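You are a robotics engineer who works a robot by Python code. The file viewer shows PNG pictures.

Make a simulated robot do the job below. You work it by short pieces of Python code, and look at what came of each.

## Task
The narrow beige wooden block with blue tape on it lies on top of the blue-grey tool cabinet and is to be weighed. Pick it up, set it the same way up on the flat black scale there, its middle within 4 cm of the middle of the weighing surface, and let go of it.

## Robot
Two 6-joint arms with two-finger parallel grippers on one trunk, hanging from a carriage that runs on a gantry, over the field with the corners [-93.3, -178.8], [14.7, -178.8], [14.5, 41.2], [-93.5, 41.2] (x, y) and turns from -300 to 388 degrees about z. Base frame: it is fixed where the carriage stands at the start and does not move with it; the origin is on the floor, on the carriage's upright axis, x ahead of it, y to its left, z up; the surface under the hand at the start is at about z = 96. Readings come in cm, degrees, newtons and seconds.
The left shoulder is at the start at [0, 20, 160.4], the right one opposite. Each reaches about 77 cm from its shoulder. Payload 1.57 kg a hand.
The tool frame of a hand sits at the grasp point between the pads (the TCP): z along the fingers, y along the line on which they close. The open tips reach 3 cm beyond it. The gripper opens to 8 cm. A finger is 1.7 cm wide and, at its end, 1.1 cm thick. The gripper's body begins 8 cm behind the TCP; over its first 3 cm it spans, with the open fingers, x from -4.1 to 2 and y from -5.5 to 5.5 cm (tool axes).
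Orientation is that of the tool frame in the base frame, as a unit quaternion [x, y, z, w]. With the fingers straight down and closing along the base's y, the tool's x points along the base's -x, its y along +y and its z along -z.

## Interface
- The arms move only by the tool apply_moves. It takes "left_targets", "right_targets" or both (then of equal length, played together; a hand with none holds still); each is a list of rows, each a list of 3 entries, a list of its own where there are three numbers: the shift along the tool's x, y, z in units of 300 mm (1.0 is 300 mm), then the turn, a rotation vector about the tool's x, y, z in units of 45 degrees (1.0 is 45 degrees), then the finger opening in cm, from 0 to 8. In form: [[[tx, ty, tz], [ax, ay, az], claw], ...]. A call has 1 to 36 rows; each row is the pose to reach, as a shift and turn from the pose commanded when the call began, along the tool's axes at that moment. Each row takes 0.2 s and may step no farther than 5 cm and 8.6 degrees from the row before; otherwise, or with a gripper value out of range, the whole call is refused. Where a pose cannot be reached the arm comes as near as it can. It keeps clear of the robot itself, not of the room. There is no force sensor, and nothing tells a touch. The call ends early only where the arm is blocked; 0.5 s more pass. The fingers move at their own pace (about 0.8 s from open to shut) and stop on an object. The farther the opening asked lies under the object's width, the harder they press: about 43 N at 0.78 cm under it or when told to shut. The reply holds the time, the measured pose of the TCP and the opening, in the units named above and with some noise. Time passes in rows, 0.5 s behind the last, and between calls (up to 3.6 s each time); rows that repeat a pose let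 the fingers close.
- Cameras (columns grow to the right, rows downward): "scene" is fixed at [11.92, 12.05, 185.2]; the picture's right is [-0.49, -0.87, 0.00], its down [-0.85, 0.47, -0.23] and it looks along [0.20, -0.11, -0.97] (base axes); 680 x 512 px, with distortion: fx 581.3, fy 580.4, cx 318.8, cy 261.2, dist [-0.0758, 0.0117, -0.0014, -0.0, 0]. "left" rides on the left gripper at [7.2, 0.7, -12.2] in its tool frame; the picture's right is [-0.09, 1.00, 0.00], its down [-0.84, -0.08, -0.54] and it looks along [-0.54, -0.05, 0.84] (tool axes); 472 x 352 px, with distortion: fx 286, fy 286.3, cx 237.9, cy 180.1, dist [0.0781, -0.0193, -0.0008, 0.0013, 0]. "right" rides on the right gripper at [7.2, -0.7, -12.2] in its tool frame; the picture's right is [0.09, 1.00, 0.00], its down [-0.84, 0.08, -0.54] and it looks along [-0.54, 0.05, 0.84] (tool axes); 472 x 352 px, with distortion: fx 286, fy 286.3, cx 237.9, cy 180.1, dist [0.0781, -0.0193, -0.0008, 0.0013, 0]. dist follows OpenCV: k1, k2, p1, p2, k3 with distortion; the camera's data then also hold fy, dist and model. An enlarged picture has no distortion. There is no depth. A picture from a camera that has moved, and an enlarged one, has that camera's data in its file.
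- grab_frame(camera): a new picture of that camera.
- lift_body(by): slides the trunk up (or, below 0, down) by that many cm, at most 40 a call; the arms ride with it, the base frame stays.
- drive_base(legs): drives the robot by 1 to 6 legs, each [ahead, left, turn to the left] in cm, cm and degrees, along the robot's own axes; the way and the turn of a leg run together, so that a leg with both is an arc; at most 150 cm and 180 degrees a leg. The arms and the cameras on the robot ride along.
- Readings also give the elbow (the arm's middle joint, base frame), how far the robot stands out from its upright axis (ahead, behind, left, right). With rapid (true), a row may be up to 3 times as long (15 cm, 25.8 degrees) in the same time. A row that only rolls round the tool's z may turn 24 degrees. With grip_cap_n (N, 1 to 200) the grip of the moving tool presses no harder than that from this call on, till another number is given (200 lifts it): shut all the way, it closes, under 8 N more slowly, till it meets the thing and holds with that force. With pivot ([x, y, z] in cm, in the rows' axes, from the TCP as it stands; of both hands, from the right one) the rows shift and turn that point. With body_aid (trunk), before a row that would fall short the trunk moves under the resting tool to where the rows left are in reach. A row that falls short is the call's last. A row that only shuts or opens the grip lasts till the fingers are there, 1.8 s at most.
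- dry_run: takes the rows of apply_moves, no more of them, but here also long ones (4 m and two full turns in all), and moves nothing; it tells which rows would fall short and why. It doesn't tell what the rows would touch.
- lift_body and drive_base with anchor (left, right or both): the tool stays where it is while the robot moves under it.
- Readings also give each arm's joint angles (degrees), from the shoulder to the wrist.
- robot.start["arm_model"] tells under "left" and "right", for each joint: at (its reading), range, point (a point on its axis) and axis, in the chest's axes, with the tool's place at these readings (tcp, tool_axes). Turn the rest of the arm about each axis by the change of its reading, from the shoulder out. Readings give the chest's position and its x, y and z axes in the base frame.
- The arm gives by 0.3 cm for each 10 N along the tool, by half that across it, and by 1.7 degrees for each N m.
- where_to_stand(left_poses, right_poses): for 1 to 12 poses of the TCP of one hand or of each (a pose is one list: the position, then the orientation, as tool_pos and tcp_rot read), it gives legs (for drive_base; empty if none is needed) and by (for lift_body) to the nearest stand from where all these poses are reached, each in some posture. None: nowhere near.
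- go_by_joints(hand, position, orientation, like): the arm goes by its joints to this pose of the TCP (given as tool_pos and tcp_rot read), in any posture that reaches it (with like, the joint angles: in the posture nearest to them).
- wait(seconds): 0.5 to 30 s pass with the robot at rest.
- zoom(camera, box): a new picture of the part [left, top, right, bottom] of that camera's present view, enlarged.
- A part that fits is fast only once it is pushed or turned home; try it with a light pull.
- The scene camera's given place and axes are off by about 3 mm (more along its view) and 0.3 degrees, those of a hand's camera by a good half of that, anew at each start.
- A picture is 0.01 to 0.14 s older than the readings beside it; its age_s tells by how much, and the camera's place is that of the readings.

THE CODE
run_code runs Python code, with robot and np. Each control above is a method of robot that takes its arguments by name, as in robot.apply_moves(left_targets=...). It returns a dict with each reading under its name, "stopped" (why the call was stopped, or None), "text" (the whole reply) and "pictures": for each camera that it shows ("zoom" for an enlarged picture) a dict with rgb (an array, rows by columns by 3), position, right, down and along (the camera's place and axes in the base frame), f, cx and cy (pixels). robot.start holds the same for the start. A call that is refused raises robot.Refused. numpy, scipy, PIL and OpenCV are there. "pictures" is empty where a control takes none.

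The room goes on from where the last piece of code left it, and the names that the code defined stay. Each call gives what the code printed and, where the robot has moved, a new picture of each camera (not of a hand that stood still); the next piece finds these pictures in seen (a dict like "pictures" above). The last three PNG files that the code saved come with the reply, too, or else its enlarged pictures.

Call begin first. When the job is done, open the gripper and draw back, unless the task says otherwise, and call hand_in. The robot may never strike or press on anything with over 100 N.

Request:
begin()

```text
The code runs in /workdir/runs/start0.
time: 0.0
left_tool_pos: [42.05, 19.99, 99.93]
left_tcp_rot: [0.0, 0.969, 0.0, 0.248]
left_opening: 8.0
left_joint angles: [0.0, 14.4, 0.0, 53.1, 0.0, -38.8, 0.0]
left_elbow: [10.64, 20.06, 132.01]
right_tool_pos: [37.85, -11.9, 100.04]
right_tcp_rot: [0.0, 1.0, -0.001, 0.0]
right_opening: 8.0
right_joint angles: [-12.1, 38.4, 0.0, 16.6, 0.0, -55.0, 12.1]
right_elbow: [20.98, -15.64, 138.56]
trunk travel left (down, up): [-60.3, 3.3]
robot x, y, heading: [0.2, 0.42, -0.1]
stands out: [44.2, 9.4, 26.3, 27.5]
chest position: [-0.01, -0.04, 160.5]
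chest axes: [[1.0, 0.0, 0.0], [0.0, 1.0, 0.0], [0.0, 0.0, 1.0]]
at 0 s; pictures: scene, right, left
```

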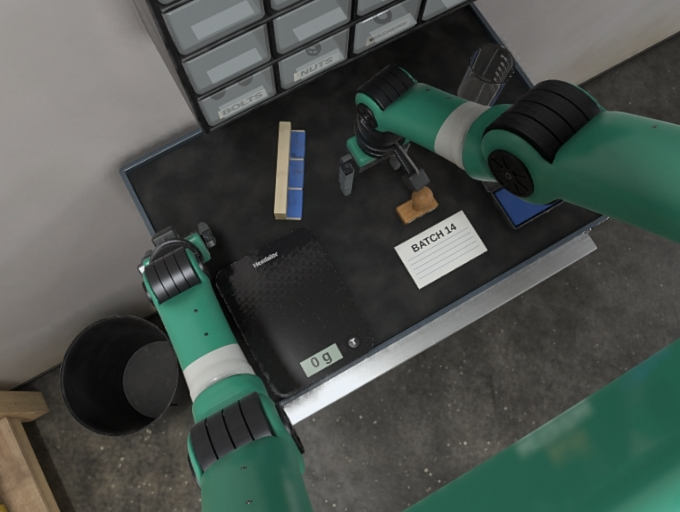

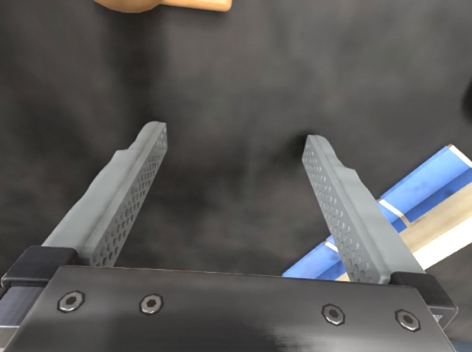

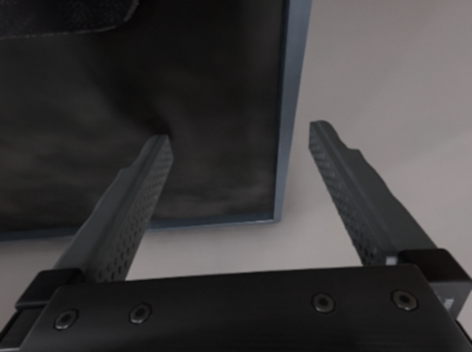

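```python
import numpy as np
print(robot.start.keys())
for k,v in robot.start['pictures'].items():
    print(k,{a:b for a,b in v.items() if a!='rgb'})
print(robot.start['arm_model'])
z1=robot.zoom(camera='scene',box=[230,110,350,230])
z2=robot.zoom(camera='scene',box=[195,210,395,410])
for z in (z1,z2):
    print({a:b for a,b in z['pictures']['zoom'].items() if a!='rgb'}, z['pictures']['zoom']['rgb'].shape)
```

```text
dict_keys(['stopped', 'text', 'time', 'left_tool_pos', 'left_tcp_rot', 'left_opening', 'left_joint angles', 'left_elbow', 'right_tool_pos', 'right_tcp_rot', 'right_opening', 'right_joint angles', 'right_elbow', 'trunk travel left (down, up)', 'robot x, y, heading', 'stands out', 'chest position', 'chest axes', 'pictures', 'arm_model'])
scene {'position': array([ 11.92,  12.05, 185.2 ]), 'right': array([-0.4856, -0.8742,  0.    ]), 'down': array([-0.8505,  0.4724, -0.2311]), 'along': array([ 0.202 , -0.1122, -0.9729]), 'f': 581.3, 'cx': 318.8, 'cy': 261.2, 'fy': 580.4, 'dist': array([-0.0758,  0.0117, -0.0014, -0.    ,  0.    ]), 'model': 'radial', 'age_s': 0.053}
right {'position': array([ 30.66, -12.48, 112.34]), 'right': array([-0.0935,  0.9956,  0.    ]), 'down': array([0.8366, 0.0786, 0.5422]), 'along': array([ 0.5398,  0.0507, -0.8403]), 'f': 286.0, 'cx': 237.9, 'cy': 180.1, 'fy': 286.3, 'dist': array([ 0.0781, -0.0193, -0.0008,  0.0013,  0.    ]), 'model': 'radial', 'age_s': 0.026}
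left {'position': array([ 29.79,  20.71, 107.17]), 'right': array([0.0798, 0.9958, 0.0438]), 'down': array([ 0.4757, -0.0767,  0.8763]), 'along': array([ 0.876 , -0.049 , -0.4799]), 'f': 286.0, 'cx': 237.9, 'cy': 180.1, 'fy': 286.3, 'dist': array([ 0.0781, -0.0193, -0.0008,  0.0013,  0.    ]), 'model': 'radial', 'age_s': 0.052}
{'left': {'at': [0.0, 14.4, 0.0, 53.08, 0.0, -38.83, -0.01], 'range': [[-107.0, 107.0], [-66.0, 124.0], [0.0, 0.0], [2.0, 147.0], [-164.0, 164.0], [-55.0, 115.0], [-172.0, 172.0]], 'point': [[0.0, 19.96, 9.52], [0.0, 19.96, 0.0], [2.26, 19.96, -8.8], [10.77, 19.96, -28.5], [16.44, 19.96, -34.47], [31.21, 19.96, -40.6], [34.57, 19.96, -46.74]], 'axis': [[0.0, 0.0, 1.0], [0.0, -1.0, 0.0], [0.0, 0.0, 0.0], [0.0, -1.0, 0.0], [-0.9237, 0.0, 0.383], [0.0, -1.0, 0.0], [-0.4795, 0.0, 0.8775]], 'slides': [False, False, False, False, False, False, False], 'tcp': [42.0, 19.96, -60.34], 'tool_axes': [[-0.8775, 0.0002, -0.4795], [0.0002, 1.0, 0.0001], [0.4795, 0.0, -0.8775]]}, 'right': {'at': [-12.08, 38.41, 0.0, 16.6, 0.0, -55.0, 12.08], 'range': [[-107.0, 107.0], [-66.0, 124.0], [0.0, 0.0], [2.0, 147.0], [-164.0, 164.0], [-55.0, 115.0], [-172.0, 172.0]], 'point': [[0.0, -19.96, 9.52], [0.0, -19.96, 0.0], [5.52, -18.78, -7.12], [20.96, -15.47, -21.66], [25.11, -14.58, -28.71], [37.92, -11.84, -37.88], [37.92, -11.84, -44.88]], 'axis': [[0.0, 0.0, -1.0], [0.2092, -0.9779, 0.0], [0.0, 0.0, 0.0], [0.2092, -0.9779, 0.0], [0.8011, 0.1714, -0.5735], [0.2093, -0.9779, 0.0], [0.0, 0.0, -1.0]], 'slides': [False, False, False, False, False, False, False], 'tcp': [37.92, -11.84, -60.38], 'tool_axes': [[-1.0, -0.0001, 0.0], [-0.0001, 1.0, 0.0], [0.0, 0.0, -1.0]]}}
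{'position': array([ 11.92,  12.05, 185.2 ]), 'right': array([-0.4856, -0.8742,  0.    ]), 'down': array([-0.8505,  0.4724, -0.2311]), 'along': array([ 0.202 , -0.1122, -0.9729]), 'f': 2464.7, 'cx': 462.8, 'cy': 645.7, 'age_s': 0.053} (513, 680, 3)
{'position': array([ 11.92,  12.05, 185.2 ]), 'right': array([-0.4856, -0.8742,  0.    ]), 'down': array([-0.8505,  0.4724, -0.2311]), 'along': array([ 0.202 , -0.1122, -0.9729]), 'f': 1477.2, 'cx': 401.2, 'cy': 130.6, 'age_s': 0.053} (513, 680, 3)
at 0 s; pictures: 002_zoom.png, 003_zoom.png
```

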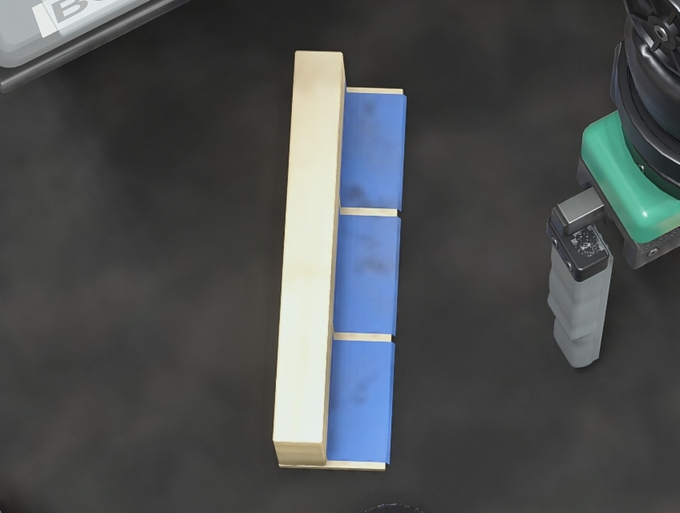

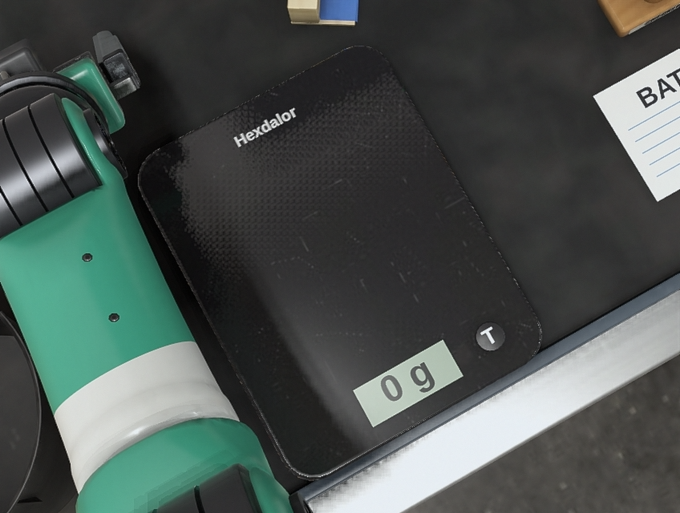

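```python
import cv2
from PIL import Image
from scipy.spatial.transform import Rotation as R
np.set_printoptions(precision=2,suppress=True)
def ray(p,u,v):
    f=p['f']; fy=p.get('fy',f)
    if 'dist' in p and p['dist'] is not None:
        K=np.array([[f,0,p['cx']],[0,fy,p['cy']],[0,0,1.]])
        x,y=cv2.undistortPoints(np.array([[[u,v]]],float),K,np.array(p['dist'],float))[0,0]
    else:
        x=(u-p['cx'])/f;y=(v-p['cy'])/fy
    d=np.array(p['along'])+x*np.array(p['right'])+y*np.array(p['down'])
    return np.array(p['position'],float),d/np.linalg.norm(d)
def atz(p,u,v,z):
    o,d=ray(p,u,v); return o+d*(z-o[2])/d[2]
def proj(p,P):
    P=np.atleast_2d(P)-np.array(p['position'])
    c=np.stack([P@p['right'],P@p['down'],P@p['along']],1)
    f=p['f']; fy=p.get('fy',f)
    K=np.array([[f,0,p['cx']],[0,fy,p['cy']],[0,0,1.]])
    return cv2.projectPoints(c,np.zeros(3),np.zeros(3),K,np.array(p.get('dist',np.zeros(5)),float))[0][:,0]
def tri(obs):
    A=np.zeros((3,3));b=np.zeros(3)
    rs=[ray(*o) for o in obs]
    for o,d in rs:
        M=np.eye(3)-np.outer(d,d);A+=M;b+=M@o
    P=np.linalg.solve(A,b)
    return P,[np.linalg.norm(np.cross(P-o,d)) for o,d in rs]
Z1=z1['pictures']['zoom'];Z2=z2['pictures']['zoom']
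for n,(u,v) in dict(railA=(295,51),railB=(342,52),railC=(273,441),railD=(323,442),baseA=(403,89),baseB=(385,469),baseC=(279,467)).items():
    print(n,atz(Z1,u,v,96),atz(Z1,u,v,99))
for n,(u,v) in dict(a=(130,160),b=(372,35),c=(550,350),d=(298,487),T=(490,336),disp=(408,384)).items():
    print(n,atz(Z2,u,v,96),atz(Z2,u,v,98))
S=robot.start['pictures']
print(tri([(Z1,404,90),(S['right'],288,276)]))
print(tri([(Z1,385,468),(S['right'],452,145)]))
z3=robot.zoom(camera='right',box=[272,120,472,320])
```

```text
railA [54.74 -4.16 96.  ] [53.3  -3.61 99.  ]
railB [53.8  -5.76 96.  ] [52.39 -5.16 99.  ]
railC [40.92  4.18 96.  ] [39.94  4.45 99.  ]
railD [39.96  2.54 96.  ] [39.02  2.86 99.  ]
baseA [51.24 -7.1  96.  ] [49.92 -6.46 99.  ]
baseB [37.88  1.   96.  ] [37.01  1.37 99.  ]
baseC [39.9   4.47 96.  ] [38.96  4.72 99.  ]
a [36.94 17.32 96.  ] [36.38 17.2  98.  ]
b [36.75  0.36 96.  ] [36.19  0.63 98.  ]
c [14.29  0.53 96.  ] [14.24  0.79 98.  ]
d [14.58 17.5  96.  ] [14.52 17.38 98.  ]
T [16.76  3.26 96.  ] [16.65  3.45 98.  ]
disp [16.67  8.95 96.  ] [16.56  9.02 98.  ]
(array([50.74, -6.67, 96.21]), [np.float64(0.48899401556502103), np.float64(0.48899401556504674)])
(array([37.58,  1.05, 96.25]), [np.float64(0.24932715824038076), np.float64(0.24932715824038942)])
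at 0 s; pictures: 004_zoom.png
```

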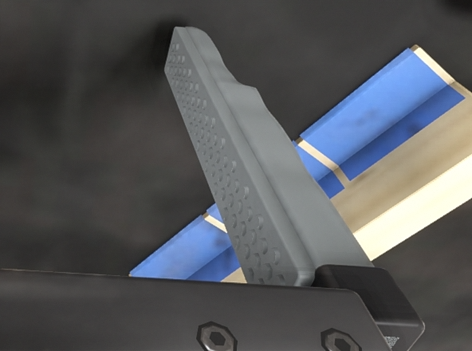

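```python
from scipy.spatial.transform import Slerp
state=dict(robot.start)
def upd(r):
    for k,v in r.items():
        if k not in('pictures','text'): state[k]=v
    return r
def pose(h): return np.array(state[h+'_tool_pos'],float),R.from_quat(state[h+'_tcp_rot'])
def ori(yaw,tilt):
    # fingers down, leaning forward by tilt, heading yaw
    return R.from_euler('z',yaw,degrees=True)*R.from_euler('y',180-tilt,degrees=True)
def rows(h,P,Q=None,grip=None,step=2.5,astep=5,hold=1,n=None):
    p,q=pose(h)
    if Q is None: Q=q
    if grip is None: grip=gripc[h]
    d=q.inv().apply(np.array(P,float)-p); rv=(q.inv()*Q).as_rotvec(degrees=True)
    if n is None: n=int(max(1,np.ceil(np.linalg.norm(d)/step),np.ceil(np.linalg.norm(rv)/astep)))
    out=[[list(d*(i/n)/30),list(rv*(i/n)/45),grip] for i in range(1,n+1)]
    return out+[out[-1]]*hold
gripc={'left':8.0,'right':8.0}
def move(h,P,Q=None,grip=None,kw={},**k):
    rr=rows(h,P,Q,grip,**k)
    r=upd(robot.apply_moves(**{h+'_targets':rr},**kw))
    if grip is not None: gripc[h]=grip
    print(h,'stopped',r['stopped'],r[h+'_tool_pos'],r[h+'_tcp_rot'],r[h+'_opening'],r[h+'_joint angles'],'chest',r.get('chest position'))
    return r
def dry(h,P,Q=None,**k):
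    r=robot.dry_run(**{h+'_targets':rows(h,P,Q,**k)}); print(r['text']); return r
print(ori(0,28.7).as_quat())
sc=S['scene']
for n,(u,v) in dict(orgL=(208,131),orgR=(470,3),cup=(470,105),stamp=(418,207),ink=(520,205),cabFL=(278,402),cabBL=(122,172)).items(): print(n,atz(sc,u,v,96))
dry('right',[38,-13,112],ori(10,30))
dry('left',[42,20,112],ori(0,35))
```

```text
[0.   0.97 0.   0.25]
orgL [59.09  7.1  96.  ]
orgR [ 59.03 -45.27  96.  ]
cup [ 41.85 -34.03  96.  ]
stamp [ 30.53 -16.64  96.  ]
ink [ 22.74 -31.48  96.  ]
cabFL [14.41 17.66 96.  ]
cabBL [59.51 22.86 96.  ]
right hand would fall short: row 1, 2, 3, 4, 5, 6, 7, 8 (row 1: joint 5 at its end (1 is at the shoulder); short by 1.7 cm and 4.0 degrees; no clear posture reaches the last pose from here; it does with the tool turned by [-13.0, -2.0, -8.0] degrees about the base axes; with body_aid the robot looks for a place from which the rows are in reach)
left hand would fall short: row 4, 5, 6 (row 4: joint 5 at its end (1 is at the shoulder); short by 2.2 cm and 1.0 degrees; no clear posture reaches the last pose from here; it does with the tool turned by [-12.0, 0.0, -9.0] degrees about the base axes; with body_aid the robot looks for a place from which the rows are in reach)
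at 0 s; pictures: scene
```

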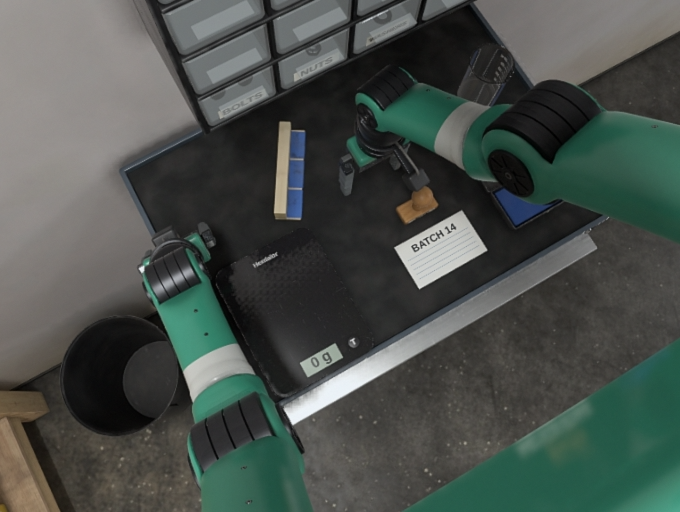

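```python
from scipy.optimize import least_squares
AM=robot.start['arm_model']
def fk(h,q,chest=None,full=False):
    m=AM[h]; T=np.eye(4); pts=[]
    for i in range(7):
        ax=np.array(m['axis'][i]);p=np.array(m['point'][i])
        pts.append(T[:3,:3]@p+T[:3,3])
        if np.linalg.norm(ax)<.5: continue
        Rm=R.from_rotvec(ax/np.linalg.norm(ax)*np.radians(q[i]-m['at'][i])).as_matrix()
        A=np.eye(4);A[:3,:3]=Rm;A[:3,3]=p-Rm@p;T=T@A
    c=np.array(state['chest position'] if chest is None else chest)
    P=T[:3,:3]@np.array(m['tcp'])+T[:3,3]+c
    Q=R.from_matrix(T[:3,:3]@np.array(m['tool_axes']).T)
    return (P,Q,np.array(pts)+c) if full else (P,Q)
def ik(h,P,Q,chest=None,q0=None):
    idx=[0,1,3,4,5,6]
    q0=np.array(state[h+'_joint angles'] if q0 is None else q0,float)
    def f(x):
        q=np.zeros(7);q[idx]=x;p,r=fk(h,q,chest)
        return np.r_[p-P,(r.inv()*Q).as_rotvec()*20]
    s=least_squares(f,q0[idx]);q=np.zeros(7);q[idx]=s.x
    rg=np.array(AM[h]['range'])
    return q,round(float(np.linalg.norm(s.fun)),2),round(float(np.min(np.minimum(q-rg[:,0],rg[:,1]-q)[idx])),1)
print(fk('left',state['left_joint angles'])[0],fk('left',state['left_joint angles'])[1].as_quat())
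for ch in ([0,0,160.5],[0,0,163.5],[6,0,163.5],[8,0,163.5],[10,0,163.5]):
  for t in (10,15,20,25):
    print(ch,t)
    for P in ([45.5,0,98.5],[45.5,0,106],[25.6,9,106],[25.6,9,100.5]):
        print('   ',P,ik('left',np.array(P),ori(-30.6,t),ch))
```

```text
5.5, 12.4)
    [45.5, 0, 106] (array([-23.13,  47.73,   0.  ,  14.41,   1.62, -49.71,  -8.35]), 1.47, 5.3)
    [25.6, 9, 106] (array([-21.97,  -5.74,   0.  ,  99.31,   1.5 , -83.68,  -8.66]), 0.0, -28.7)
    [25.6, 9, 100.5] (array([-21.97,  -3.65,   0.  ,  83.57,   1.59, -70.05,  -9.04]), 0.0, -15.0)
[0, 0, 160.5] 15
    [45.5, 0, 98.5] (array([-22.95,  39.24,   0.  ,  14.41,   2.99, -33.03,  -9.72]), 4.72, 12.4)
    [45.5, 0, 106] (array([-22.79,  46.72,   0.  ,  14.41,   2.78, -45.54,  -9.47]), 0.47, 9.5)
    [25.6, 9, 106] (array([-21.23,  -9.22,   0.  , 101.67,   2.47, -77.65,  -9.59]), 0.0, -22.6)
    [25.6, 9, 100.5] (array([-21.23,  -6.96,   0.  ,  85.88,   2.69, -64.14, -10.23]), 0.0, -9.1)
[0, 0, 160.5] 20
    [45.5, 0, 98.5] (array([-22.66,  38.03,   0.  ,  14.41,   4.75, -28.5 , -11.46]), 4.04, 12.4)
    [45.5, 0, 106] (array([-22.42,  38.14,   0.  ,  30.72,   3.69, -49.1 , -10.1 ]), 0.0, 5.9)
    [25.6, 9, 106] (array([-20.36, -12.55,   0.  , 103.21,   3.69, -71.  , -10.83]), 0.0, -16.0)
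    [25.6, 9, 100.5] (array([-20.36,  -9.98,   0.  ,  87.23,   4.13, -57.61, -11.84]), 0.0, -2.6)
[0, 0, 160.5] 25
    [45.5, 0, 98.5] (array([-22.35,  36.7 ,   0.  ,  14.4 ,   7.36, -23.65, -14.07]), 3.49, 12.4)
    [45.5, 0, 106] (array([-22.06,  31.72,   0.  ,  41.18,   4.83, -48.26, -10.97]), 0.0, 6.7)
    [25.6, 9, 106] (array([-19.36, -15.65,   0.  , 103.93,   5.27, -63.81, -12.54]), 0.0, -8.8)
    [25.6, 9, 100.5] (array([-19.36, -12.68,   0.  ,  87.64,   6.12, -50.55, -14.11]), 0.0, 4.4)
[0, 0, 163.5] 10
    [45.5, 0, 98.5] (array([-23.25,  37.78,   0.  ,  14.41,   1.75, -33.19,  -8.53]), 7.38, 12.4)
    [45.5, 0, 106] (array([-23.16,  44.62,   0.  ,  14.41,   1.66, -44.42,  -8.41]), 2.96, 10.6)
    [25.6, 9, 106] (array([-21.97,  -4.93,   0.  ,  91.16,   1.54, -76.35,  -8.86]), 0.0, -21.3)
    [25.6, 9, 100.5] (array([-21.97,  -1.28,   0.  ,  73.16,   1.69, -62.01,  -9.29]), 0.0, -7.0)
[0, 0, 163.5] 15
    [45.5, 0, 98.5] (array([-23.01,  36.74,   0.  ,  14.4 ,   3.06, -29.15,  -9.78]), 6.69, 12.4)
    [45.5, 0, 106] (array([-22.85,  43.54,   0.  ,  14.4 ,   2.87, -40.12,  -9.58]), 2.04, 12.4)
    [25.6, 9, 106] (array([-21.23,  -8.31,   0.  ,  93.46,   2.57, -70.37,  -9.92]), 0.0, -15.4)
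    [25.6, 9, 100.5] (array([-21.23,  -4.54,   0.  ,  75.55,   2.91, -56.24, -10.67]), 0.0, -1.2)
[0, 0, 163.5] 20
    [45.5, 0, 98.5] (array([-22.76,  35.62,   0.  ,  14.41,   4.86, -24.9 , -11.56]), 6.1, 12.4)
    [45.5, 0, 106] (array([-22.5 ,  42.29,   0.  ,  14.41,   4.53, -35.38, -11.24]), 1.21, 12.4)
    [25.6, 9, 106] (array([-20.36, -11.46,   0.  ,  94.89,   3.89, -63.78, -11.35]), 0.0, -8.8)
    [25.6, 9, 100.5] (array([-20.36,  -7.43,   0.  ,  76.85,   4.56, -49.81, -12.58]), 0.0, 5.2)
[0, 0, 163.5] 25
    [45.5, 0, 98.5] (array([-22.5 ,  34.41,   0.  ,  14.41,   7.54, -20.47, -14.23]), 5.64, 12.4)
    [45.5, 0, 106] (array([-22.1 ,  40.82,   0.  ,  14.41,   6.98, -30.11, -13.72]), 0.49, 12.4)
    [25.6, 9, 106] (array([-19.36, -14.33,   0.  ,  95.44,   5.66, -56.66, -13.32]), 0.0, -1.7)
    [25.6, 9, 100.5] (array([-19.36,  -9.91,   0.  ,  77.1 ,   6.96, -42.82, -15.32]), 0.0, 12.2)
[6, 0, 163.5] 10
    [45.5, 0, 98.5] (array([-26.5 ,  35.25,   0.  ,  14.41,   1.07, -34.5 ,  -4.85]), 4.05, 12.4)
    [45.5, 0, 106] (array([-26.44,  35.13,   0.  ,  31.21,   0.87, -56.38,  -4.57]), 0.0, -1.4)
    [25.6, 9, 106] (array([-28.92, -15.03,   0.  , 100.41,   0.3 , -75.39,  -1.73]), 0.0, -20.4)
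    [25.6, 9, 100.5] (array([-28.92, -11.49,   0.  ,  83.35,   0.33, -61.87,  -1.81]), 0.0, -6.9)
[6, 0, 163.5] 15
    [45.5, 0, 98.5] (array([-26.32,  34.02,   0.  ,  14.41,   1.92, -29.82,  -5.73]), 3.33, 12.4)
    [45.5, 0, 106] (array([-26.23,  28.07,   0.  ,  43.46,   1.35, -56.59,  -4.96]), 0.0, -1.6)
    [25.6, 9, 106] (array([-28.73, -18.34,   0.  , 101.88,   0.52, -68.55,  -2.  ]), 0.0, -13.5)
    [25.6, 9, 100.5] (array([-28.73, -14.52,   0.  ,  84.72,   0.59, -55.21,  -2.14]), 0.0, -0.2)
[6, 0, 163.5] 20
    [45.5, 0, 98.5] (array([-26.13,  32.63,   0.  ,  14.41,   3.21, -24.74,  -7.06]), 2.73, 12.4)
    [45.5, 0, 106] (array([-26.01,  23.08,   0.  ,  50.62,   1.94, -53.78,  -5.46]), 0.0, 1.2)
    [25.6, 9, 106] (array([-28.49, -21.43,   0.  , 102.52,   0.82, -61.11,  -2.38]), 0.0, -6.1)
    [25.6, 9, 100.5] (array([-28.49, -17.21,   0.  ,  85.13,   0.97, -47.93,  -2.63]), 0.0, 7.1)
[6, 0, 163.5] 25
    [45.5, 0, 98.5] (array([-25.91,  31.1 ,   0.  ,  14.41,   5.35, -19.28,  -9.25]), 2.28, 12.4)
    [45.5, 0, 106] (array([-25.77,  19.03,   0.  ,  55.3 ,   2.68, -49.45,  -6.12]), 0.0, 5.6)
    [25.6, 9, 106] (array([-28.2 , -24.21,   0.  , 102.32,   1.27, -53.14,  -2.94]), 0.0, 1.9)
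    [25.6, 9, 100.5] (array([-28.2 , -19.51,   0.  ,  84.57,   1.58, -40.1 ,  -3.38]), 0.0, 14.9)
[8, 0, 163.5] 10
    [45.5, 0, 98.5] (array([-27.8 ,  34.36,   0.  ,  14.41,   0.75, -34.89,  -3.34]), 3.01, 12.4)
    [45.5, 0, 106] (array([-27.76,  27.81,   0.  ,  45.07,   0.55, -62.9 ,  -3.04]), 0.0, -7.9)
    [25.6, 9, 106] (array([-32.22, -18.19,   0.  , 102.82,  -0.29, -74.65,   1.67]), 0.0, -19.6)
    [25.6, 9, 100.5] (array([-32.22, -14.57,   0.  ,  85.92,  -0.32, -61.35,   1.75]), 0.0, -6.4)
[8, 0, 163.5] 15
    [45.5, 0, 98.5] (array([-27.66,  33.05,   0.  ,  14.41,   1.37, -29.97,  -3.99]), 2.28, 12.4)
    [45.5, 0, 106] (array([-27.62,  22.59,   0.  ,  53.  ,   0.89, -60.62,  -3.31]), 0.0, -5.6)
    [25.6, 9, 106] (array([-32.42, -21.47,   0.  , 104.03,  -0.51, -67.57,   1.96]), 0.0, -12.6)
    [25.6, 9, 100.5] (array([-32.42, -17.53,   0.  ,  86.99,  -0.58, -54.47,   2.1 ]), 0.0, 0.5)
[8, 0, 163.5] 20
    [45.5, 0, 98.5] (array([-27.51,  31.56,   0.  ,  14.41,   2.34, -24.57,  -5.01]), 1.67, 12.4)
    [45.5, 0, 106] (array([-27.46,  18.28,   0.  ,  58.45,   1.28, -56.77,  -3.66]), 0.0, -1.8)
    [25.6, 9, 106] (array([-32.69, -24.52,   0.  , 104.42,  -0.82, -59.92,   2.38]), 0.0, -4.9)
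    [25.6, 9, 100.5] (array([-32.69, -20.15,   0.  ,  87.12,  -0.98, -46.99,   2.63]), 0.0, 8.0)
[8, 0, 163.5] 25
    [45.5, 0, 98.5] (array([-27.34,  29.89,   0.  ,  14.41,   4.03, -18.67,  -6.76]), 1.23, 12.4)
    [45.5, 0, 106] (array([-27.28,  14.58,   0.  ,  62.18,   1.78, -51.81,  -4.11]), 0.0, 3.2)
    [25.6, 9, 106] (array([-33.02, -27.25,   0.  , 103.97,  -1.3 , -51.76,   3.01]), 0.0, 3.2)
    [25.6, 9, 100.5] (array([-33.02, -22.36,   0.  ,  86.31,  -1.63, -38.99,   3.46]), 0.0, 16.0)
[10, 0, 163.5] 10
    [45.5, 0, 98.5] (array([-29.23,  33.46,   0.  ,  14.41,   0.38, -35.26,  -1.65]), 2.0, 12.4)
    [45.5, 0, 106] (array([-29.21,  22.55,   0.  ,  54.18,   0.26, -66.73,  -1.47]), 0.0, -11.7)
    [25.6, 9, 106] (array([-36.25, -21.21,   0.  , 104.92,  -1.02, -73.77,   5.85]), 0.0, -18.8)
    [25.6, 9, 100.5] (array([-36.25, -17.48,   0.  ,  88.11,  -1.12, -60.69,   6.11]), 0.0, -5.7)
[10, 0, 163.5] 15
    [45.5, 0, 98.5] (array([-29.15,  32.07,   0.  ,  14.41,   0.7 , -30.09,  -2.  ]), 1.26, 12.4)
    [45.5, 0, 106] (array([-29.14,  18.  ,   0.  ,  60.41,   0.42, -63.42,  -1.6 ]), 0.0, -8.4)
    [25.6, 9, 106] (array([-37.06, -24.45,   0.  , 105.87,  -1.82, -66.53,   6.97]), 0.0, -11.5)
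    [25.6, 9, 100.5] (array([-37.06, -20.35,   0.  ,  88.91,  -2.07, -53.67,   7.47]), 0.0, 1.3)
[10, 0, 163.5] 20
    [45.5, 0, 98.5] (array([-29.07,  30.46,   0.  ,  14.41,   1.23, -24.32,  -2.56]), 0.66, 12.4)
    [45.5, 0, 106] (array([-29.06,  14.05,   0.  ,  64.9 ,   0.62, -58.96,  -1.77]), 0.0, -4.0)
    [25.6, 9, 106] (array([-38.12, -27.42,   0.  , 106.  ,  -3.  , -58.77,   8.63]), 0.0, -3.8)
    [25.6, 9, 100.5] (array([-38.12, -22.87,   0.  ,  88.77,  -3.56, -46.12,   9.54]), 0.0, 8.9)
[10, 0, 163.5] 25
    [45.5, 0, 98.5] (array([-28.97,  28.63,   0.  ,  14.41,   2.21, -17.94,  -3.57]), 0.23, 12.4)
    [45.5, 0, 106] (array([-28.97,  10.56,   0.  ,  67.97,   0.86, -53.55,  -1.99]), 0.0, 1.4)
    [25.6, 9, 106] (array([-39.53, -30.06,   0.  , 105.3 ,  -4.87, -50.62,  11.2 ]), 0.0, 4.4)
    [25.6, 9, 100.5] (array([-39.53, -24.98,   0.  ,  87.71,  -6.1 , -38.16,  12.91]), 0.0, 16.8)
at 0 s; pictures: none, as the robot has not moved
```

```python
def jrows(h,q1,n,grip=None):
    q0=np.array(state[h+'_joint angles'],float);q1=np.array(q1,float)
    p0,r0=fk(h,q0);out=[]
    for i in range(1,n+1):
        p,r=fk(h,q0+(q1-q0)*i/n)
        out.append([list(r0.inv().apply(p-p0)/30),list((r0.inv()*r).as_rotvec(degrees=True)/45),gripc[h] if grip is None else grip])
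    return out
rr=jrows('right',[-3,0,0,95,0,-48,0],14)
print(fk('right',[-3,0,0,95,0,-48,0])[0])
d=robot.dry_run(right_targets=rr);print(d['text'])
```

```text
[ 43.43 -17.72 113.58]
every row is in reach
at 0 s; pictures: scene
```

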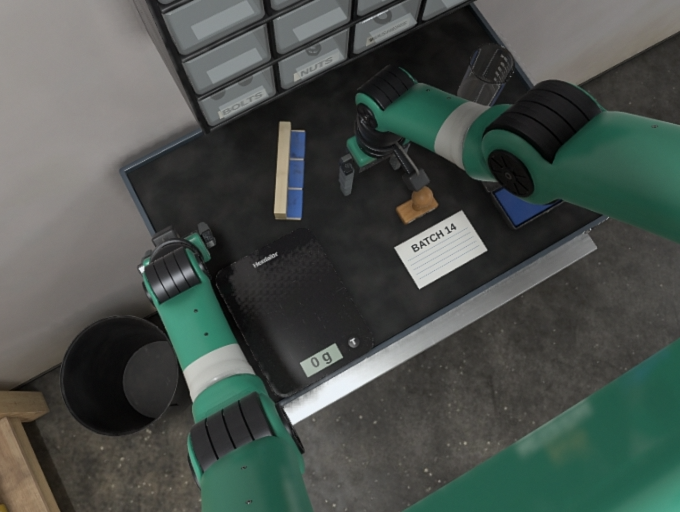

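```python
r=upd(robot.apply_moves(right_targets=rr));print(r['text'])
print(ik('left',np.array([40,20,106]),ori(0,32)))
print(ik('left',np.array([37,5,106]),ori(-30.6,30)))
r=move('left',[41,20,106],ori(0,32))
```

```text
time: 3.4
left_tool_pos: [42.06, 19.99, 99.93]
left_tcp_rot: [0.0, 0.969, 0.0, 0.247]
left_opening: 8.0
left_joint angles: [0.0, 14.5, 0.0, 53.0, 0.0, -38.8, 0.0]
left_elbow: [10.64, 20.06, 132.01]
right_tool_pos: [43.45, -17.68, 113.47]
right_tcp_rot: [-0.024, 0.917, 0.009, 0.397]
right_opening: 8.0
right_joint angles: [-3.1, 0.0, 0.0, 95.2, -0.2, -48.5, 0.0]
right_elbow: [3.36, -19.85, 130.16]
right joints allow a turn about the tool's z of: [170.0, -170.0]
trunk travel left (down, up): [-60.3, 3.3]
robot x, y, heading: [0.2, 0.42, -0.1]
stands out: [46.4, 9.4, 26.3, 26.6]
chest position: [-0.01, -0.04, 160.52]
chest axes: [[1.0, 0.0, 0.0], [0.0, 1.0, 0.0], [0.0, 0.0, 1.0]]
(array([  0.16,   3.05,   0.  ,  81.96,   0.11, -53.01,  -0.2 ]), 0.0, 2.0)
(array([-18.59,   4.35,   0.  ,  81.36,   7.17, -56.47, -14.41]), 0.0, -1.5)
left stopped None [40.85, 19.84, 106.13] [0.0, 0.961, 0.0, 0.275] 8.0 [0.0, 4.7, 0.0, 80.7, 0.0, -53.3, 0.0] chest [-0.01, -0.04, 160.51]
at 4 s; pictures: scene, right, left
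```

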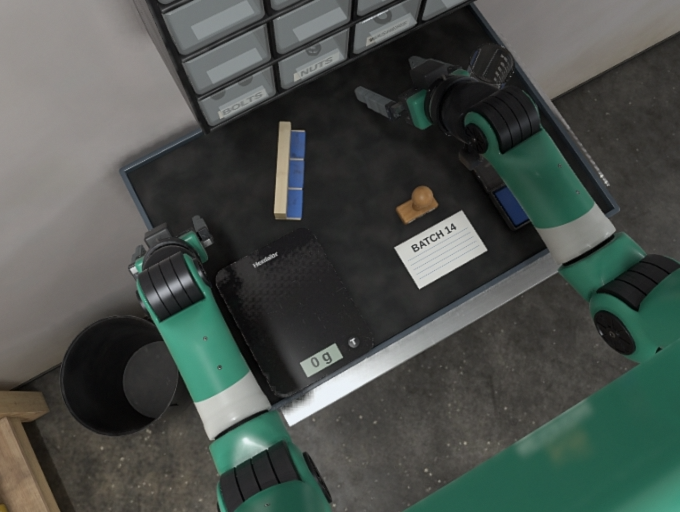

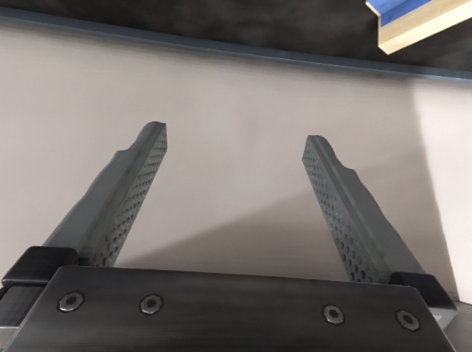

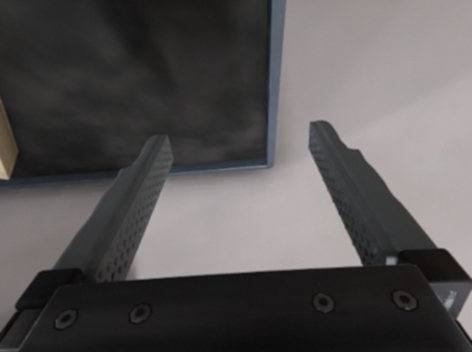

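```python
P0={k:v for k,v in seen.items()}
for k,v in seen.items(): print(k,{a:b for a,b in v.items() if a!='rgb'})
za=robot.zoom(camera='scene',box=[100,0,340,180])
zb=robot.zoom(camera='right',box=[322,0,472,112])
```

```text
scene {'position': array([ 11.92,  12.05, 185.2 ]), 'right': array([-0.49, -0.87,  0.  ]), 'down': array([-0.85,  0.47, -0.23]), 'along': array([ 0.2 , -0.11, -0.97]), 'f': 581.3, 'cx': 318.8, 'cy': 261.2, 'fy': 580.4, 'dist': array([-0.08,  0.01, -0.  , -0.  ,  0.  ]), 'model': 'radial', 'age_s': 0.058}
right {'position': array([ 29.63, -19.07, 116.63]), 'right': array([-0.12,  0.99, -0.07]), 'down': array([0.17, 0.09, 0.98]), 'along': array([ 0.98,  0.1 , -0.18]), 'f': 286.0, 'cx': 237.9, 'cy': 180.1, 'fy': 286.3, 'dist': array([ 0.08, -0.02, -0.  ,  0.  ,  0.  ]), 'model': 'radial', 'age_s': 0.031}
left {'position': array([ 28.25,  20.65, 112.62]), 'right': array([0.08, 1.  , 0.05]), 'down': array([ 0.42, -0.08,  0.9 ]), 'along': array([ 0.9 , -0.05, -0.43]), 'f': 286.0, 'cx': 237.9, 'cy': 180.1, 'fy': 286.3, 'dist': array([ 0.08, -0.02, -0.  ,  0.  ,  0.  ]), 'model': 'radial', 'age_s': 0.023}
at 4 s; pictures: 013_zoom.png, 014_zoom.png
```

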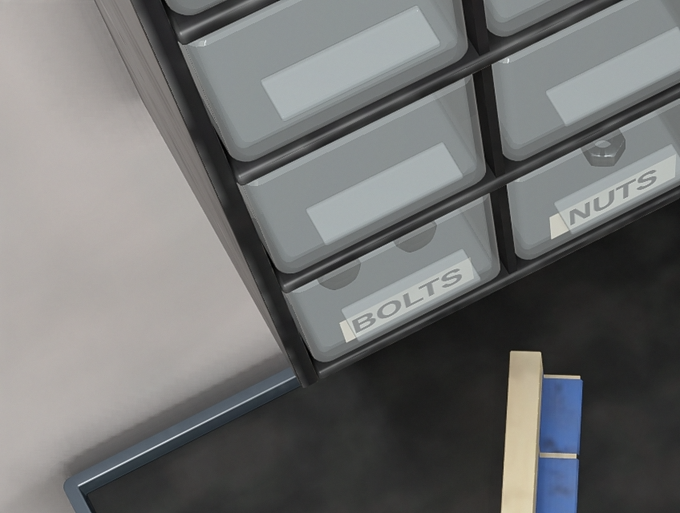

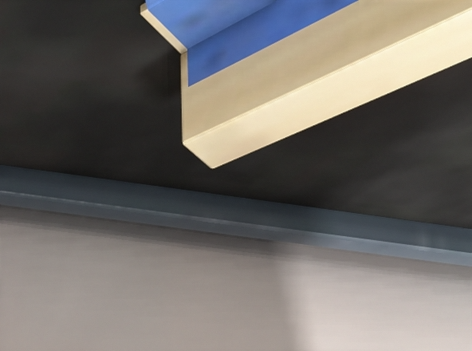

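```python
ZA=za['pictures']['zoom'];ZB=zb['pictures']['zoom']
q=[-3,-25,0,112,0,-22,0]
print(fk('left',q)[0])
rr=jrows('left',q,10)
r=upd(robot.apply_moves(left_targets=rr));print(r['text'])
```

```text
[ 33.87  18.14 117.57]
time: 7.0
left_tool_pos: [33.9, 18.17, 117.41]
left_tcp_rot: [0.022, 0.845, -0.015, 0.534]
left_opening: 8.0
left_joint angles: [-2.7, -24.9, 0.0, 112.1, 1.1, -22.5, -1.0]
left_elbow: [-9.47, 20.52, 131.74]
right_tool_pos: [43.46, -17.68, 113.48]
right_tcp_rot: [-0.024, 0.917, 0.009, 0.398]
right_opening: 8.0
right_joint angles: [-3.1, 0.0, 0.0, 95.2, -0.2, -48.5, 0.0]
right_elbow: [3.36, -19.85, 130.16]
left joints allow a turn about the tool's z of: [170.0, -170.0]
trunk travel left (down, up): [-60.3, 3.3]
robot x, y, heading: [0.2, 0.42, -0.1]
stands out: [46.4, 15.1, 26.6, 26.6]
chest position: [-0.01, -0.04, 160.52]
chest axes: [[1.0, 0.0, 0.0], [0.0, 1.0, 0.0], [0.0, 0.0, 1.0]]
at 7 s; pictures: scene, left
```

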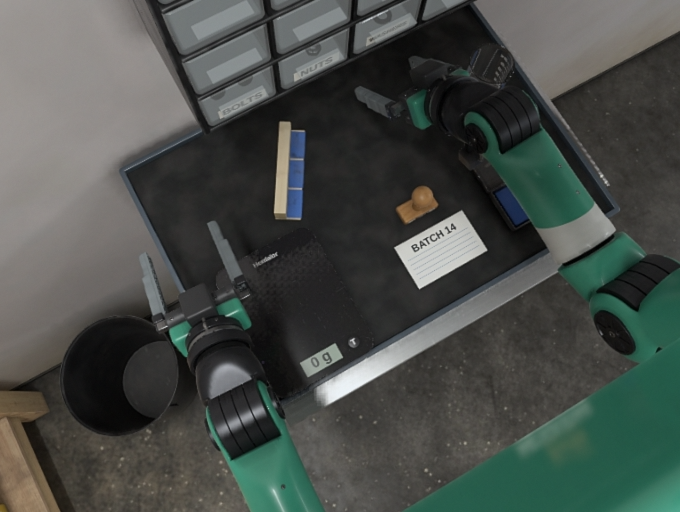

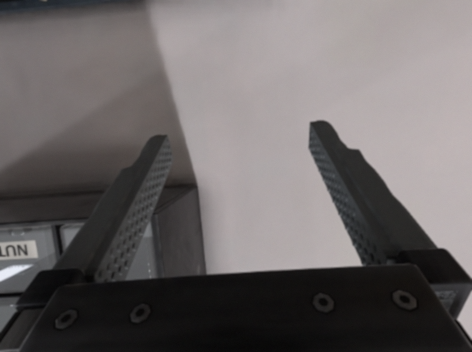

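```python
L=seen['left']
print(tri([(ZA,306,386),(L,156,209)]))
print('back corner', [ (lambda o,d:o+d*(x-o[0])/d[0])(*ray(L,197,186)) for x in (60,62,64)])
# block corners far end
print('rail top far right',tri([(ZA,540,352),(ZB,183,146)]))
print('rail top far left',tri([(ZA,510,351),(ZB,212,168)]))
print('base far right',tri([(ZA,580,376),(ZB,141,11)]))
print('rail top far right',tri([(Z1,341,52),(ZB,183,146)]))
print('rail top far left',tri([(Z1,296,51),(ZB,212,168)]))
print('base far right',tri([(Z1,402,89),(ZB,141,11)]))
zc=robot.zoom(camera='left',box=[100,150,260,270])
```

```text
(array([ 45.33,   9.02, 121.57]), [np.float64(0.0803870109131837), np.float64(0.08038701091319385)])
back corner [array([ 60.  ,   9.51, 121.74]), array([ 62.  ,   9.01, 122.03]), array([ 64.  ,   8.5 , 122.31])]
rail top far right (array([52.19, -5.01, 99.23]), [np.float64(0.11701707141746395), np.float64(0.11701707141746288)])
rail top far left (array([53.14, -3.51, 99.11]), [np.float64(0.13552175888686688), np.float64(0.1355217588868701)])
base far right (array([51.03, -6.96, 96.14]), [np.float64(0.1612066153120978), np.float64(0.16120661531210126)])
rail top far right (array([52.2 , -5.  , 99.23]), [np.float64(0.12045785369600094), np.float64(0.12045785369601708)])
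rail top far left (array([53.09, -3.54, 99.14]), [np.float64(0.13247610752835182), np.float64(0.13247610752833008)])
base far right (array([51.06, -6.94, 96.12]), [np.float64(0.16289861896129285), np.float64(0.1628986189612964)])
at 7 s; pictures: 017_zoom.png
```

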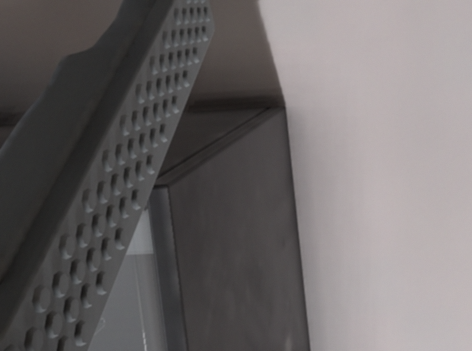

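```python
print(ik('left',np.array([37,5.1,105.5]),ori(-31,33)))
d=robot.dry_run(left_targets=rows('left',[37,5.1,105.5],ori(-31,33)));print(d['text'])
if 'every row is in reach' in d['text']:
    r=move('left',[37,5.1,105.5],ori(-31,33))
```

```text
(array([-17.8 ,   2.91,   0.  ,  80.37,   9.17, -51.33, -16.89]), 0.0, 3.7)
every row is in reach
left stopped None [37.09, 5.09, 105.63] [0.254, 0.923, -0.076, 0.279] 8.0 [-17.9, 2.6, 0.0, 80.9, 8.9, -51.1, -16.5] chest [-0.01, -0.04, 160.52]
at 10 s; pictures: scene, left
```

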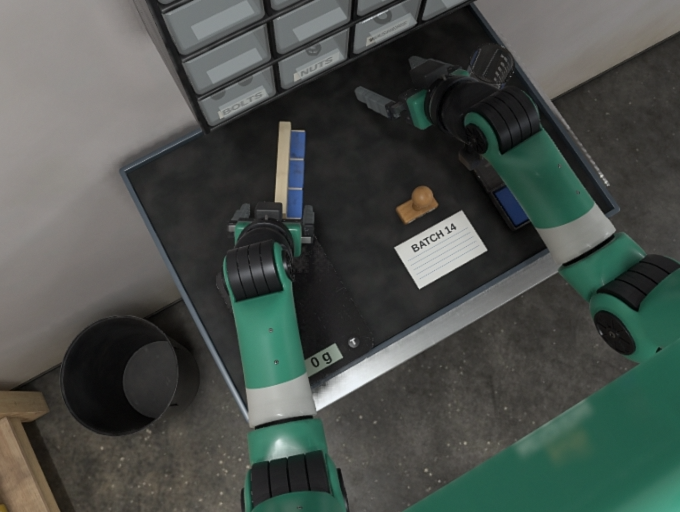

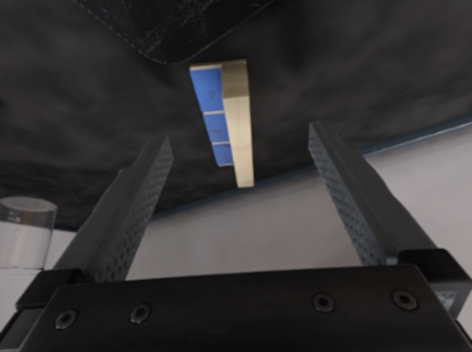

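```python
L1=seen['left']
zd=robot.zoom(camera='left',box=[140,45,330,195]);ZD=zd['pictures']['zoom']
ze=robot.zoom(camera='left',box=[60,0,290,110]);ZE=ze['pictures']['zoom']
def big(p,name,s=2):
    Image.fromarray(p['rgb']).resize((p['rgb'].shape[1]*s,p['rgb'].shape[0]*s),Image.LANCZOS).save(name)
big(ZD,'d.png')
im=np.clip((ZE['rgb']/255.)**0.6*330,0,255).astype(np.uint8);big({'rgb':im},'e.png')
im=np.clip((Z2['rgb']/255.)**0.6*330,0,255).astype(np.uint8);big({'rgb':im},'f.png')
```

```text
at 10 s; pictures: d.png, e.png, f.png
```

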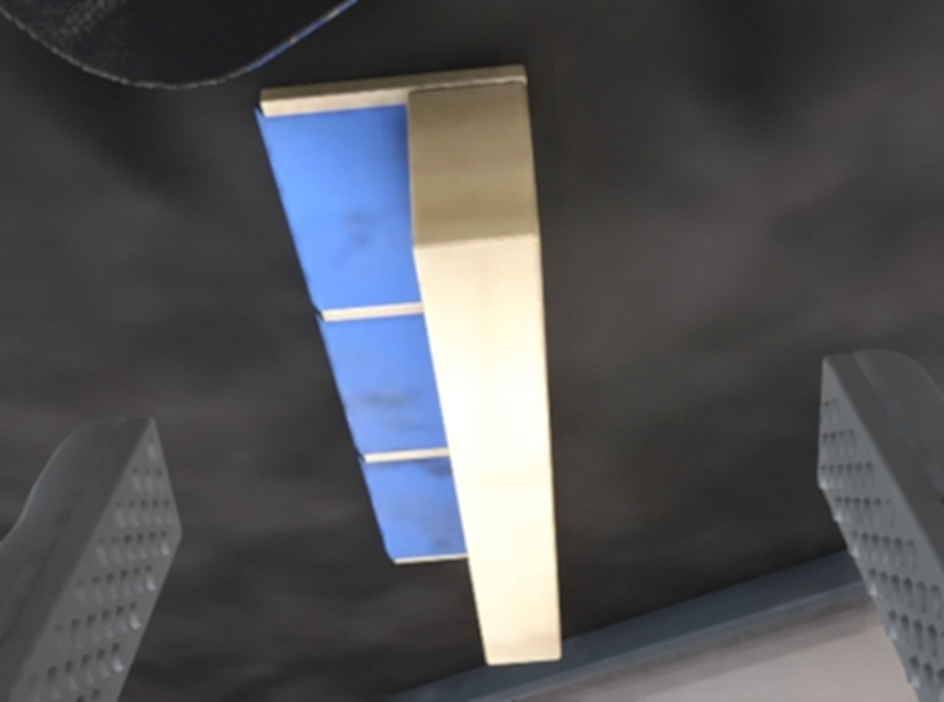

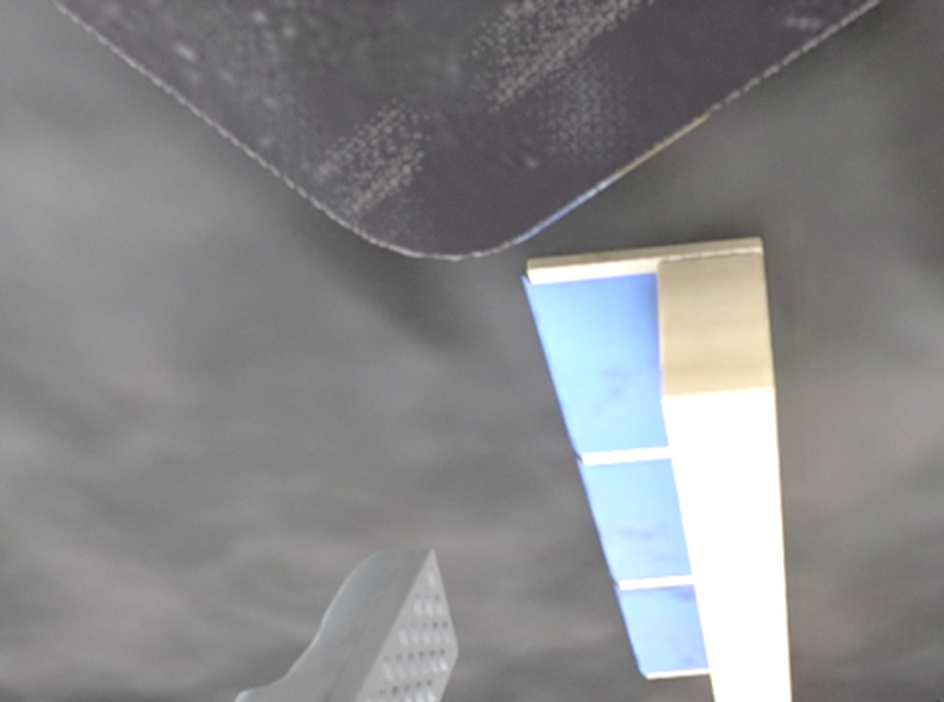

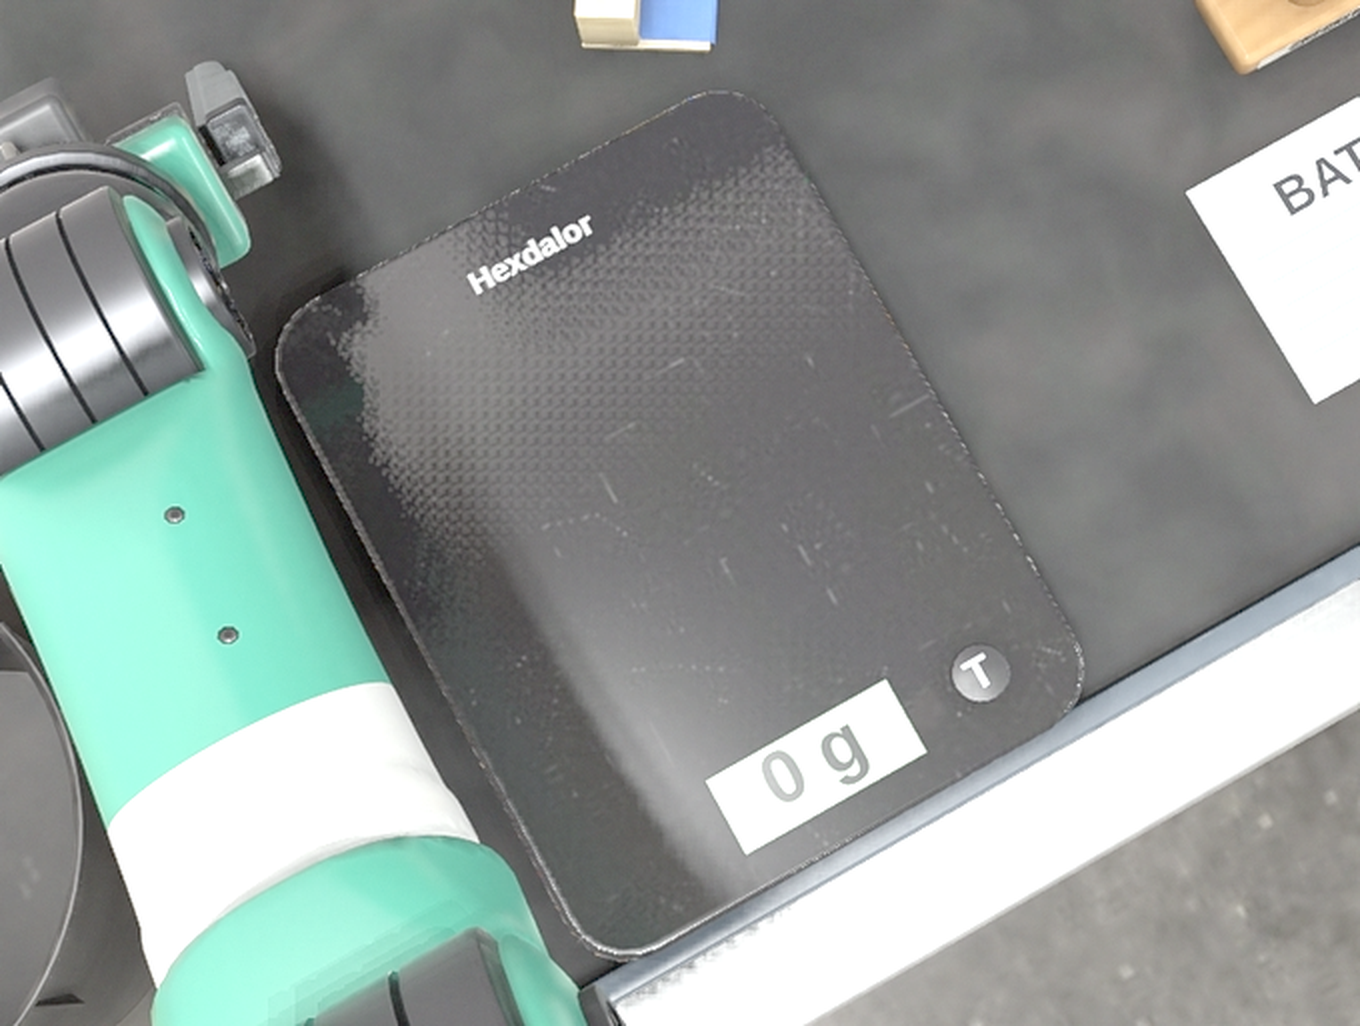

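```python
h=lambda u,v:((u+.5)/2-.5,(v+.5)/2-.5)
pts={'nearL top':((273,441),h(540,233)),'nearR top':((323,442),h(415,247)),'farL top':((296,51),h(561,659)),'farR top':((341,52),h(486,664)),
 'base nearR bottom':((385,469),h(261,89)),'base nearL bottom':((279,468),h(525,65)),'base farR top':((402,89),h(396,563))}
B={}
for n,(a,b) in pts.items():
    B[n],e=tri([(Z1,*a),(ZD,*b)]);print(n,B[n],np.round(e,2))
print('far top L/R wrist-wrist',tri([(ZB,212,168),(ZD,*h(561,659))]),tri([(ZB,183,146),(ZD,*h(486,664))]))
for z in (96,96.5,97,97.5,98,98.5):
    print(z,'far edge x scene',[atz(Z2,*h(*p),z)[:2] for p in ((650,118),(560,167),(400,255))],'left',[atz(ZE,*h(*p),z)[:2] for p in ((600,185),(720,107),(870,7))])
for z in (96,96.5,97,97.5,98,98.5):
    print(z,'right edge scene',[atz(Z2,*h(*p),z)[:2] for p in ((800,160),(870,275))],'left',[atz(ZE,*h(*p),z)[:2] for p in ((300,192),(70,12))])
```

```text
nearL top [40.1   4.41 98.52] [0.01 0.01]
nearR top [39.17  2.83 98.55] [0.02 0.02]
farL top [53.43 -3.67 98.73] [0.03 0.03]
farR top [52.52 -5.22 98.71] [0.04 0.04]
base nearR bottom [38.07  0.86 95.17] [0.06 0.06]
base nearL bottom [40.09  4.42 95.27] [0. 0.]
base farR top [51.4  -7.14 95.67] [0.01 0.01]
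far top L/R wrist-wrist (array([53.08, -3.4 , 98.96]), [np.float64(0.04986457850575491), np.float64(0.04986457850574205)]) (array([52.1 , -4.93, 99.04]), [np.float64(0.1201993267661847), np.float64(0.12019932676618636)])
96 far edge x scene [array([36.82,  3.71]), array([36.79,  6.93]), array([36.7, 12.6])] left [array([37.03,  3.34]), array([37.05,  5.64]), array([37.04,  8.17])]
96.5 far edge x scene [array([36.69,  3.75]), array([36.65,  6.95]), array([36.56, 12.59])] left [array([36.69,  3.62]), array([36.71,  5.85]), array([36.7,  8.3])]
97 far edge x scene [array([36.55,  3.8 ]), array([36.51,  6.98]), array([36.42, 12.59])] left [array([36.35,  3.9 ]), array([36.37,  6.06]), array([36.37,  8.43])]
97.5 far edge x scene [array([36.41,  3.85]), array([36.37,  7.01]), array([36.29, 12.59])] left [array([36.02,  4.18]), array([36.04,  6.27]), array([36.03,  8.56])]
98 far edge x scene [array([36.27,  3.9 ]), array([36.23,  7.04]), array([36.15, 12.58])] left [array([35.68,  4.47]), array([35.7 ,  6.48]), array([35.69,  8.69])]
98.5 far edge x scene [array([36.13,  3.94]), array([36.09,  7.07]), array([36.01, 12.58])] left [array([35.35,  4.75]), array([35.36,  6.69]), array([35.36,  8.82])]
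96 right edge scene [array([33.34,  0.25]), array([29.06,  0.15])] left [array([34.28, -0.44]), array([30.63, -0.4 ])]
96.5 right edge scene [array([33.22,  0.32]), array([28.96,  0.22])] left [array([34.03, -0.03]), array([30.5,  0. ])]
97 right edge scene [array([33.1 ,  0.39]), array([28.87,  0.28])] left [array([33.78,  0.37]), array([30.36,  0.4 ])]
97.5 right edge scene [array([32.98,  0.45]), array([28.77,  0.35])] left [array([33.53,  0.77]), array([30.23,  0.8 ])]
98 right edge scene [array([32.86,  0.52]), array([28.68,  0.42])] left [array([33.28,  1.17]), array([30.1 ,  1.21])]
98.5 right edge scene [array([32.74,  0.58]), array([28.58,  0.48])] left [array([33.03,  1.57]), array([29.97,  1.61])]
at 10 s; pictures: none, as the robot has not moved
```

```python
for P,y,t in (([29,10,103.5],-31,33),([36,15,104],-50,30)):
    print(ik('left',np.array(P),ori(y,t)))
r=move('left',[29,10,103.5],ori(-31,33))
L2=r['pictures']['left']
zf=robot.zoom(camera='left',box=[150,30,350,230]);ZF=zf['pictures']['zoom'];big(ZF,'f.png')
d=robot.dry_run(left_targets=rows('left',[36,15,104],ori(-50,30)));print(d['text'])
if 'every row is in reach' in d['text']:
    r=move('left',[36,15,104],ori(-50,30));L3=r['pictures']['left']
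    zg=robot.zoom(camera='left',box=[110,0,380,200]);ZG=zg['pictures']['zoom'];big(ZG,'g.png')
```

```text
(array([-11.04, -12.99,   0.  ,  91.68,  14.44, -48.21, -26.68]), 0.0, 6.8)
(array([  7.32,   5.81,   0.  ,  74.52,  27.5 , -65.7 , -65.56]), 0.0, -10.7)
left stopped None [29.04, 10.07, 103.33] [0.258, 0.923, -0.076, 0.273] 8.0 [-10.8, -12.9, 0.0, 91.6, 14.7, -48.3, -27.3] chest [-0.01, -0.04, 160.52]
Traceback (most recent call last):
  File "code13", line 5, in <module>
    L2=r['pictures']['left']
       ~~~~~~~~~~~~~^^^^^^^^
KeyError: 'left'
at 11 s; pictures: scene, left
```

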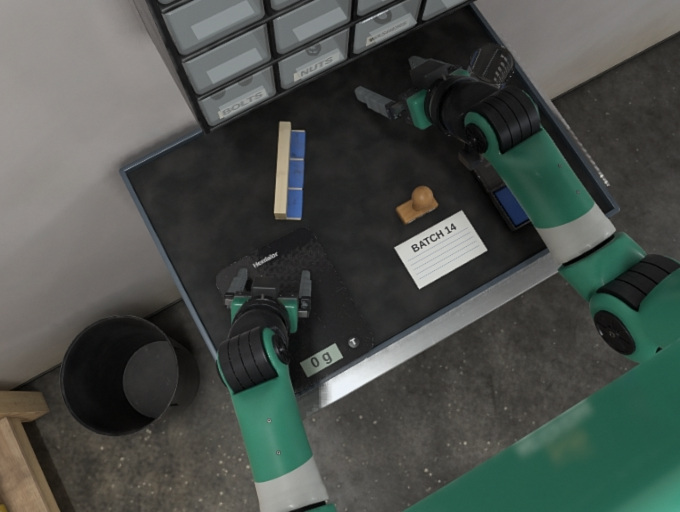

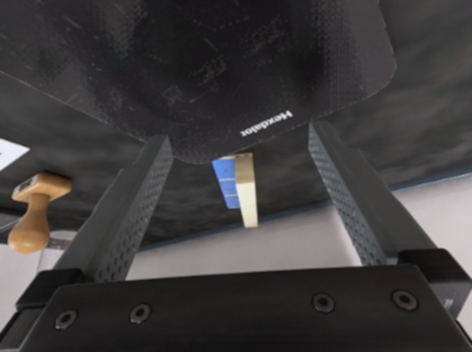

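```python
L2=seen['left']
zf=robot.zoom(camera='left',box=[170,95,340,235]);ZF=zf['pictures']['zoom'];big(ZF,'f.png')
P,Q=[31,20,103.5],ori(-33,33)
print(ik('left',np.array(P),Q))
d=robot.dry_run(left_targets=rows('left',P,Q));print(d['text'])
if 'every row is in reach' in d['text']:
    r=move('left',P,Q)
    zg=robot.zoom(camera='left',box=[20,40,260,220]);ZG=zg['pictures']['zoom'];big(ZG,'g.png')
```

```text
(array([ 18.04,  -7.56,   0.  ,  86.76,  29.14, -60.43, -61.43]), 0.0, -5.4)
left hand would fall short: row 4, 5, 6 (row 4: joint 5 at its end (1 is at the shoulder); short by 2.0 cm and 1.0 degrees; another posture of the arm reaches the last pose; with body_aid the robot looks for a place from which the rows are in reach)
at 11 s; pictures: scene, f.png
```

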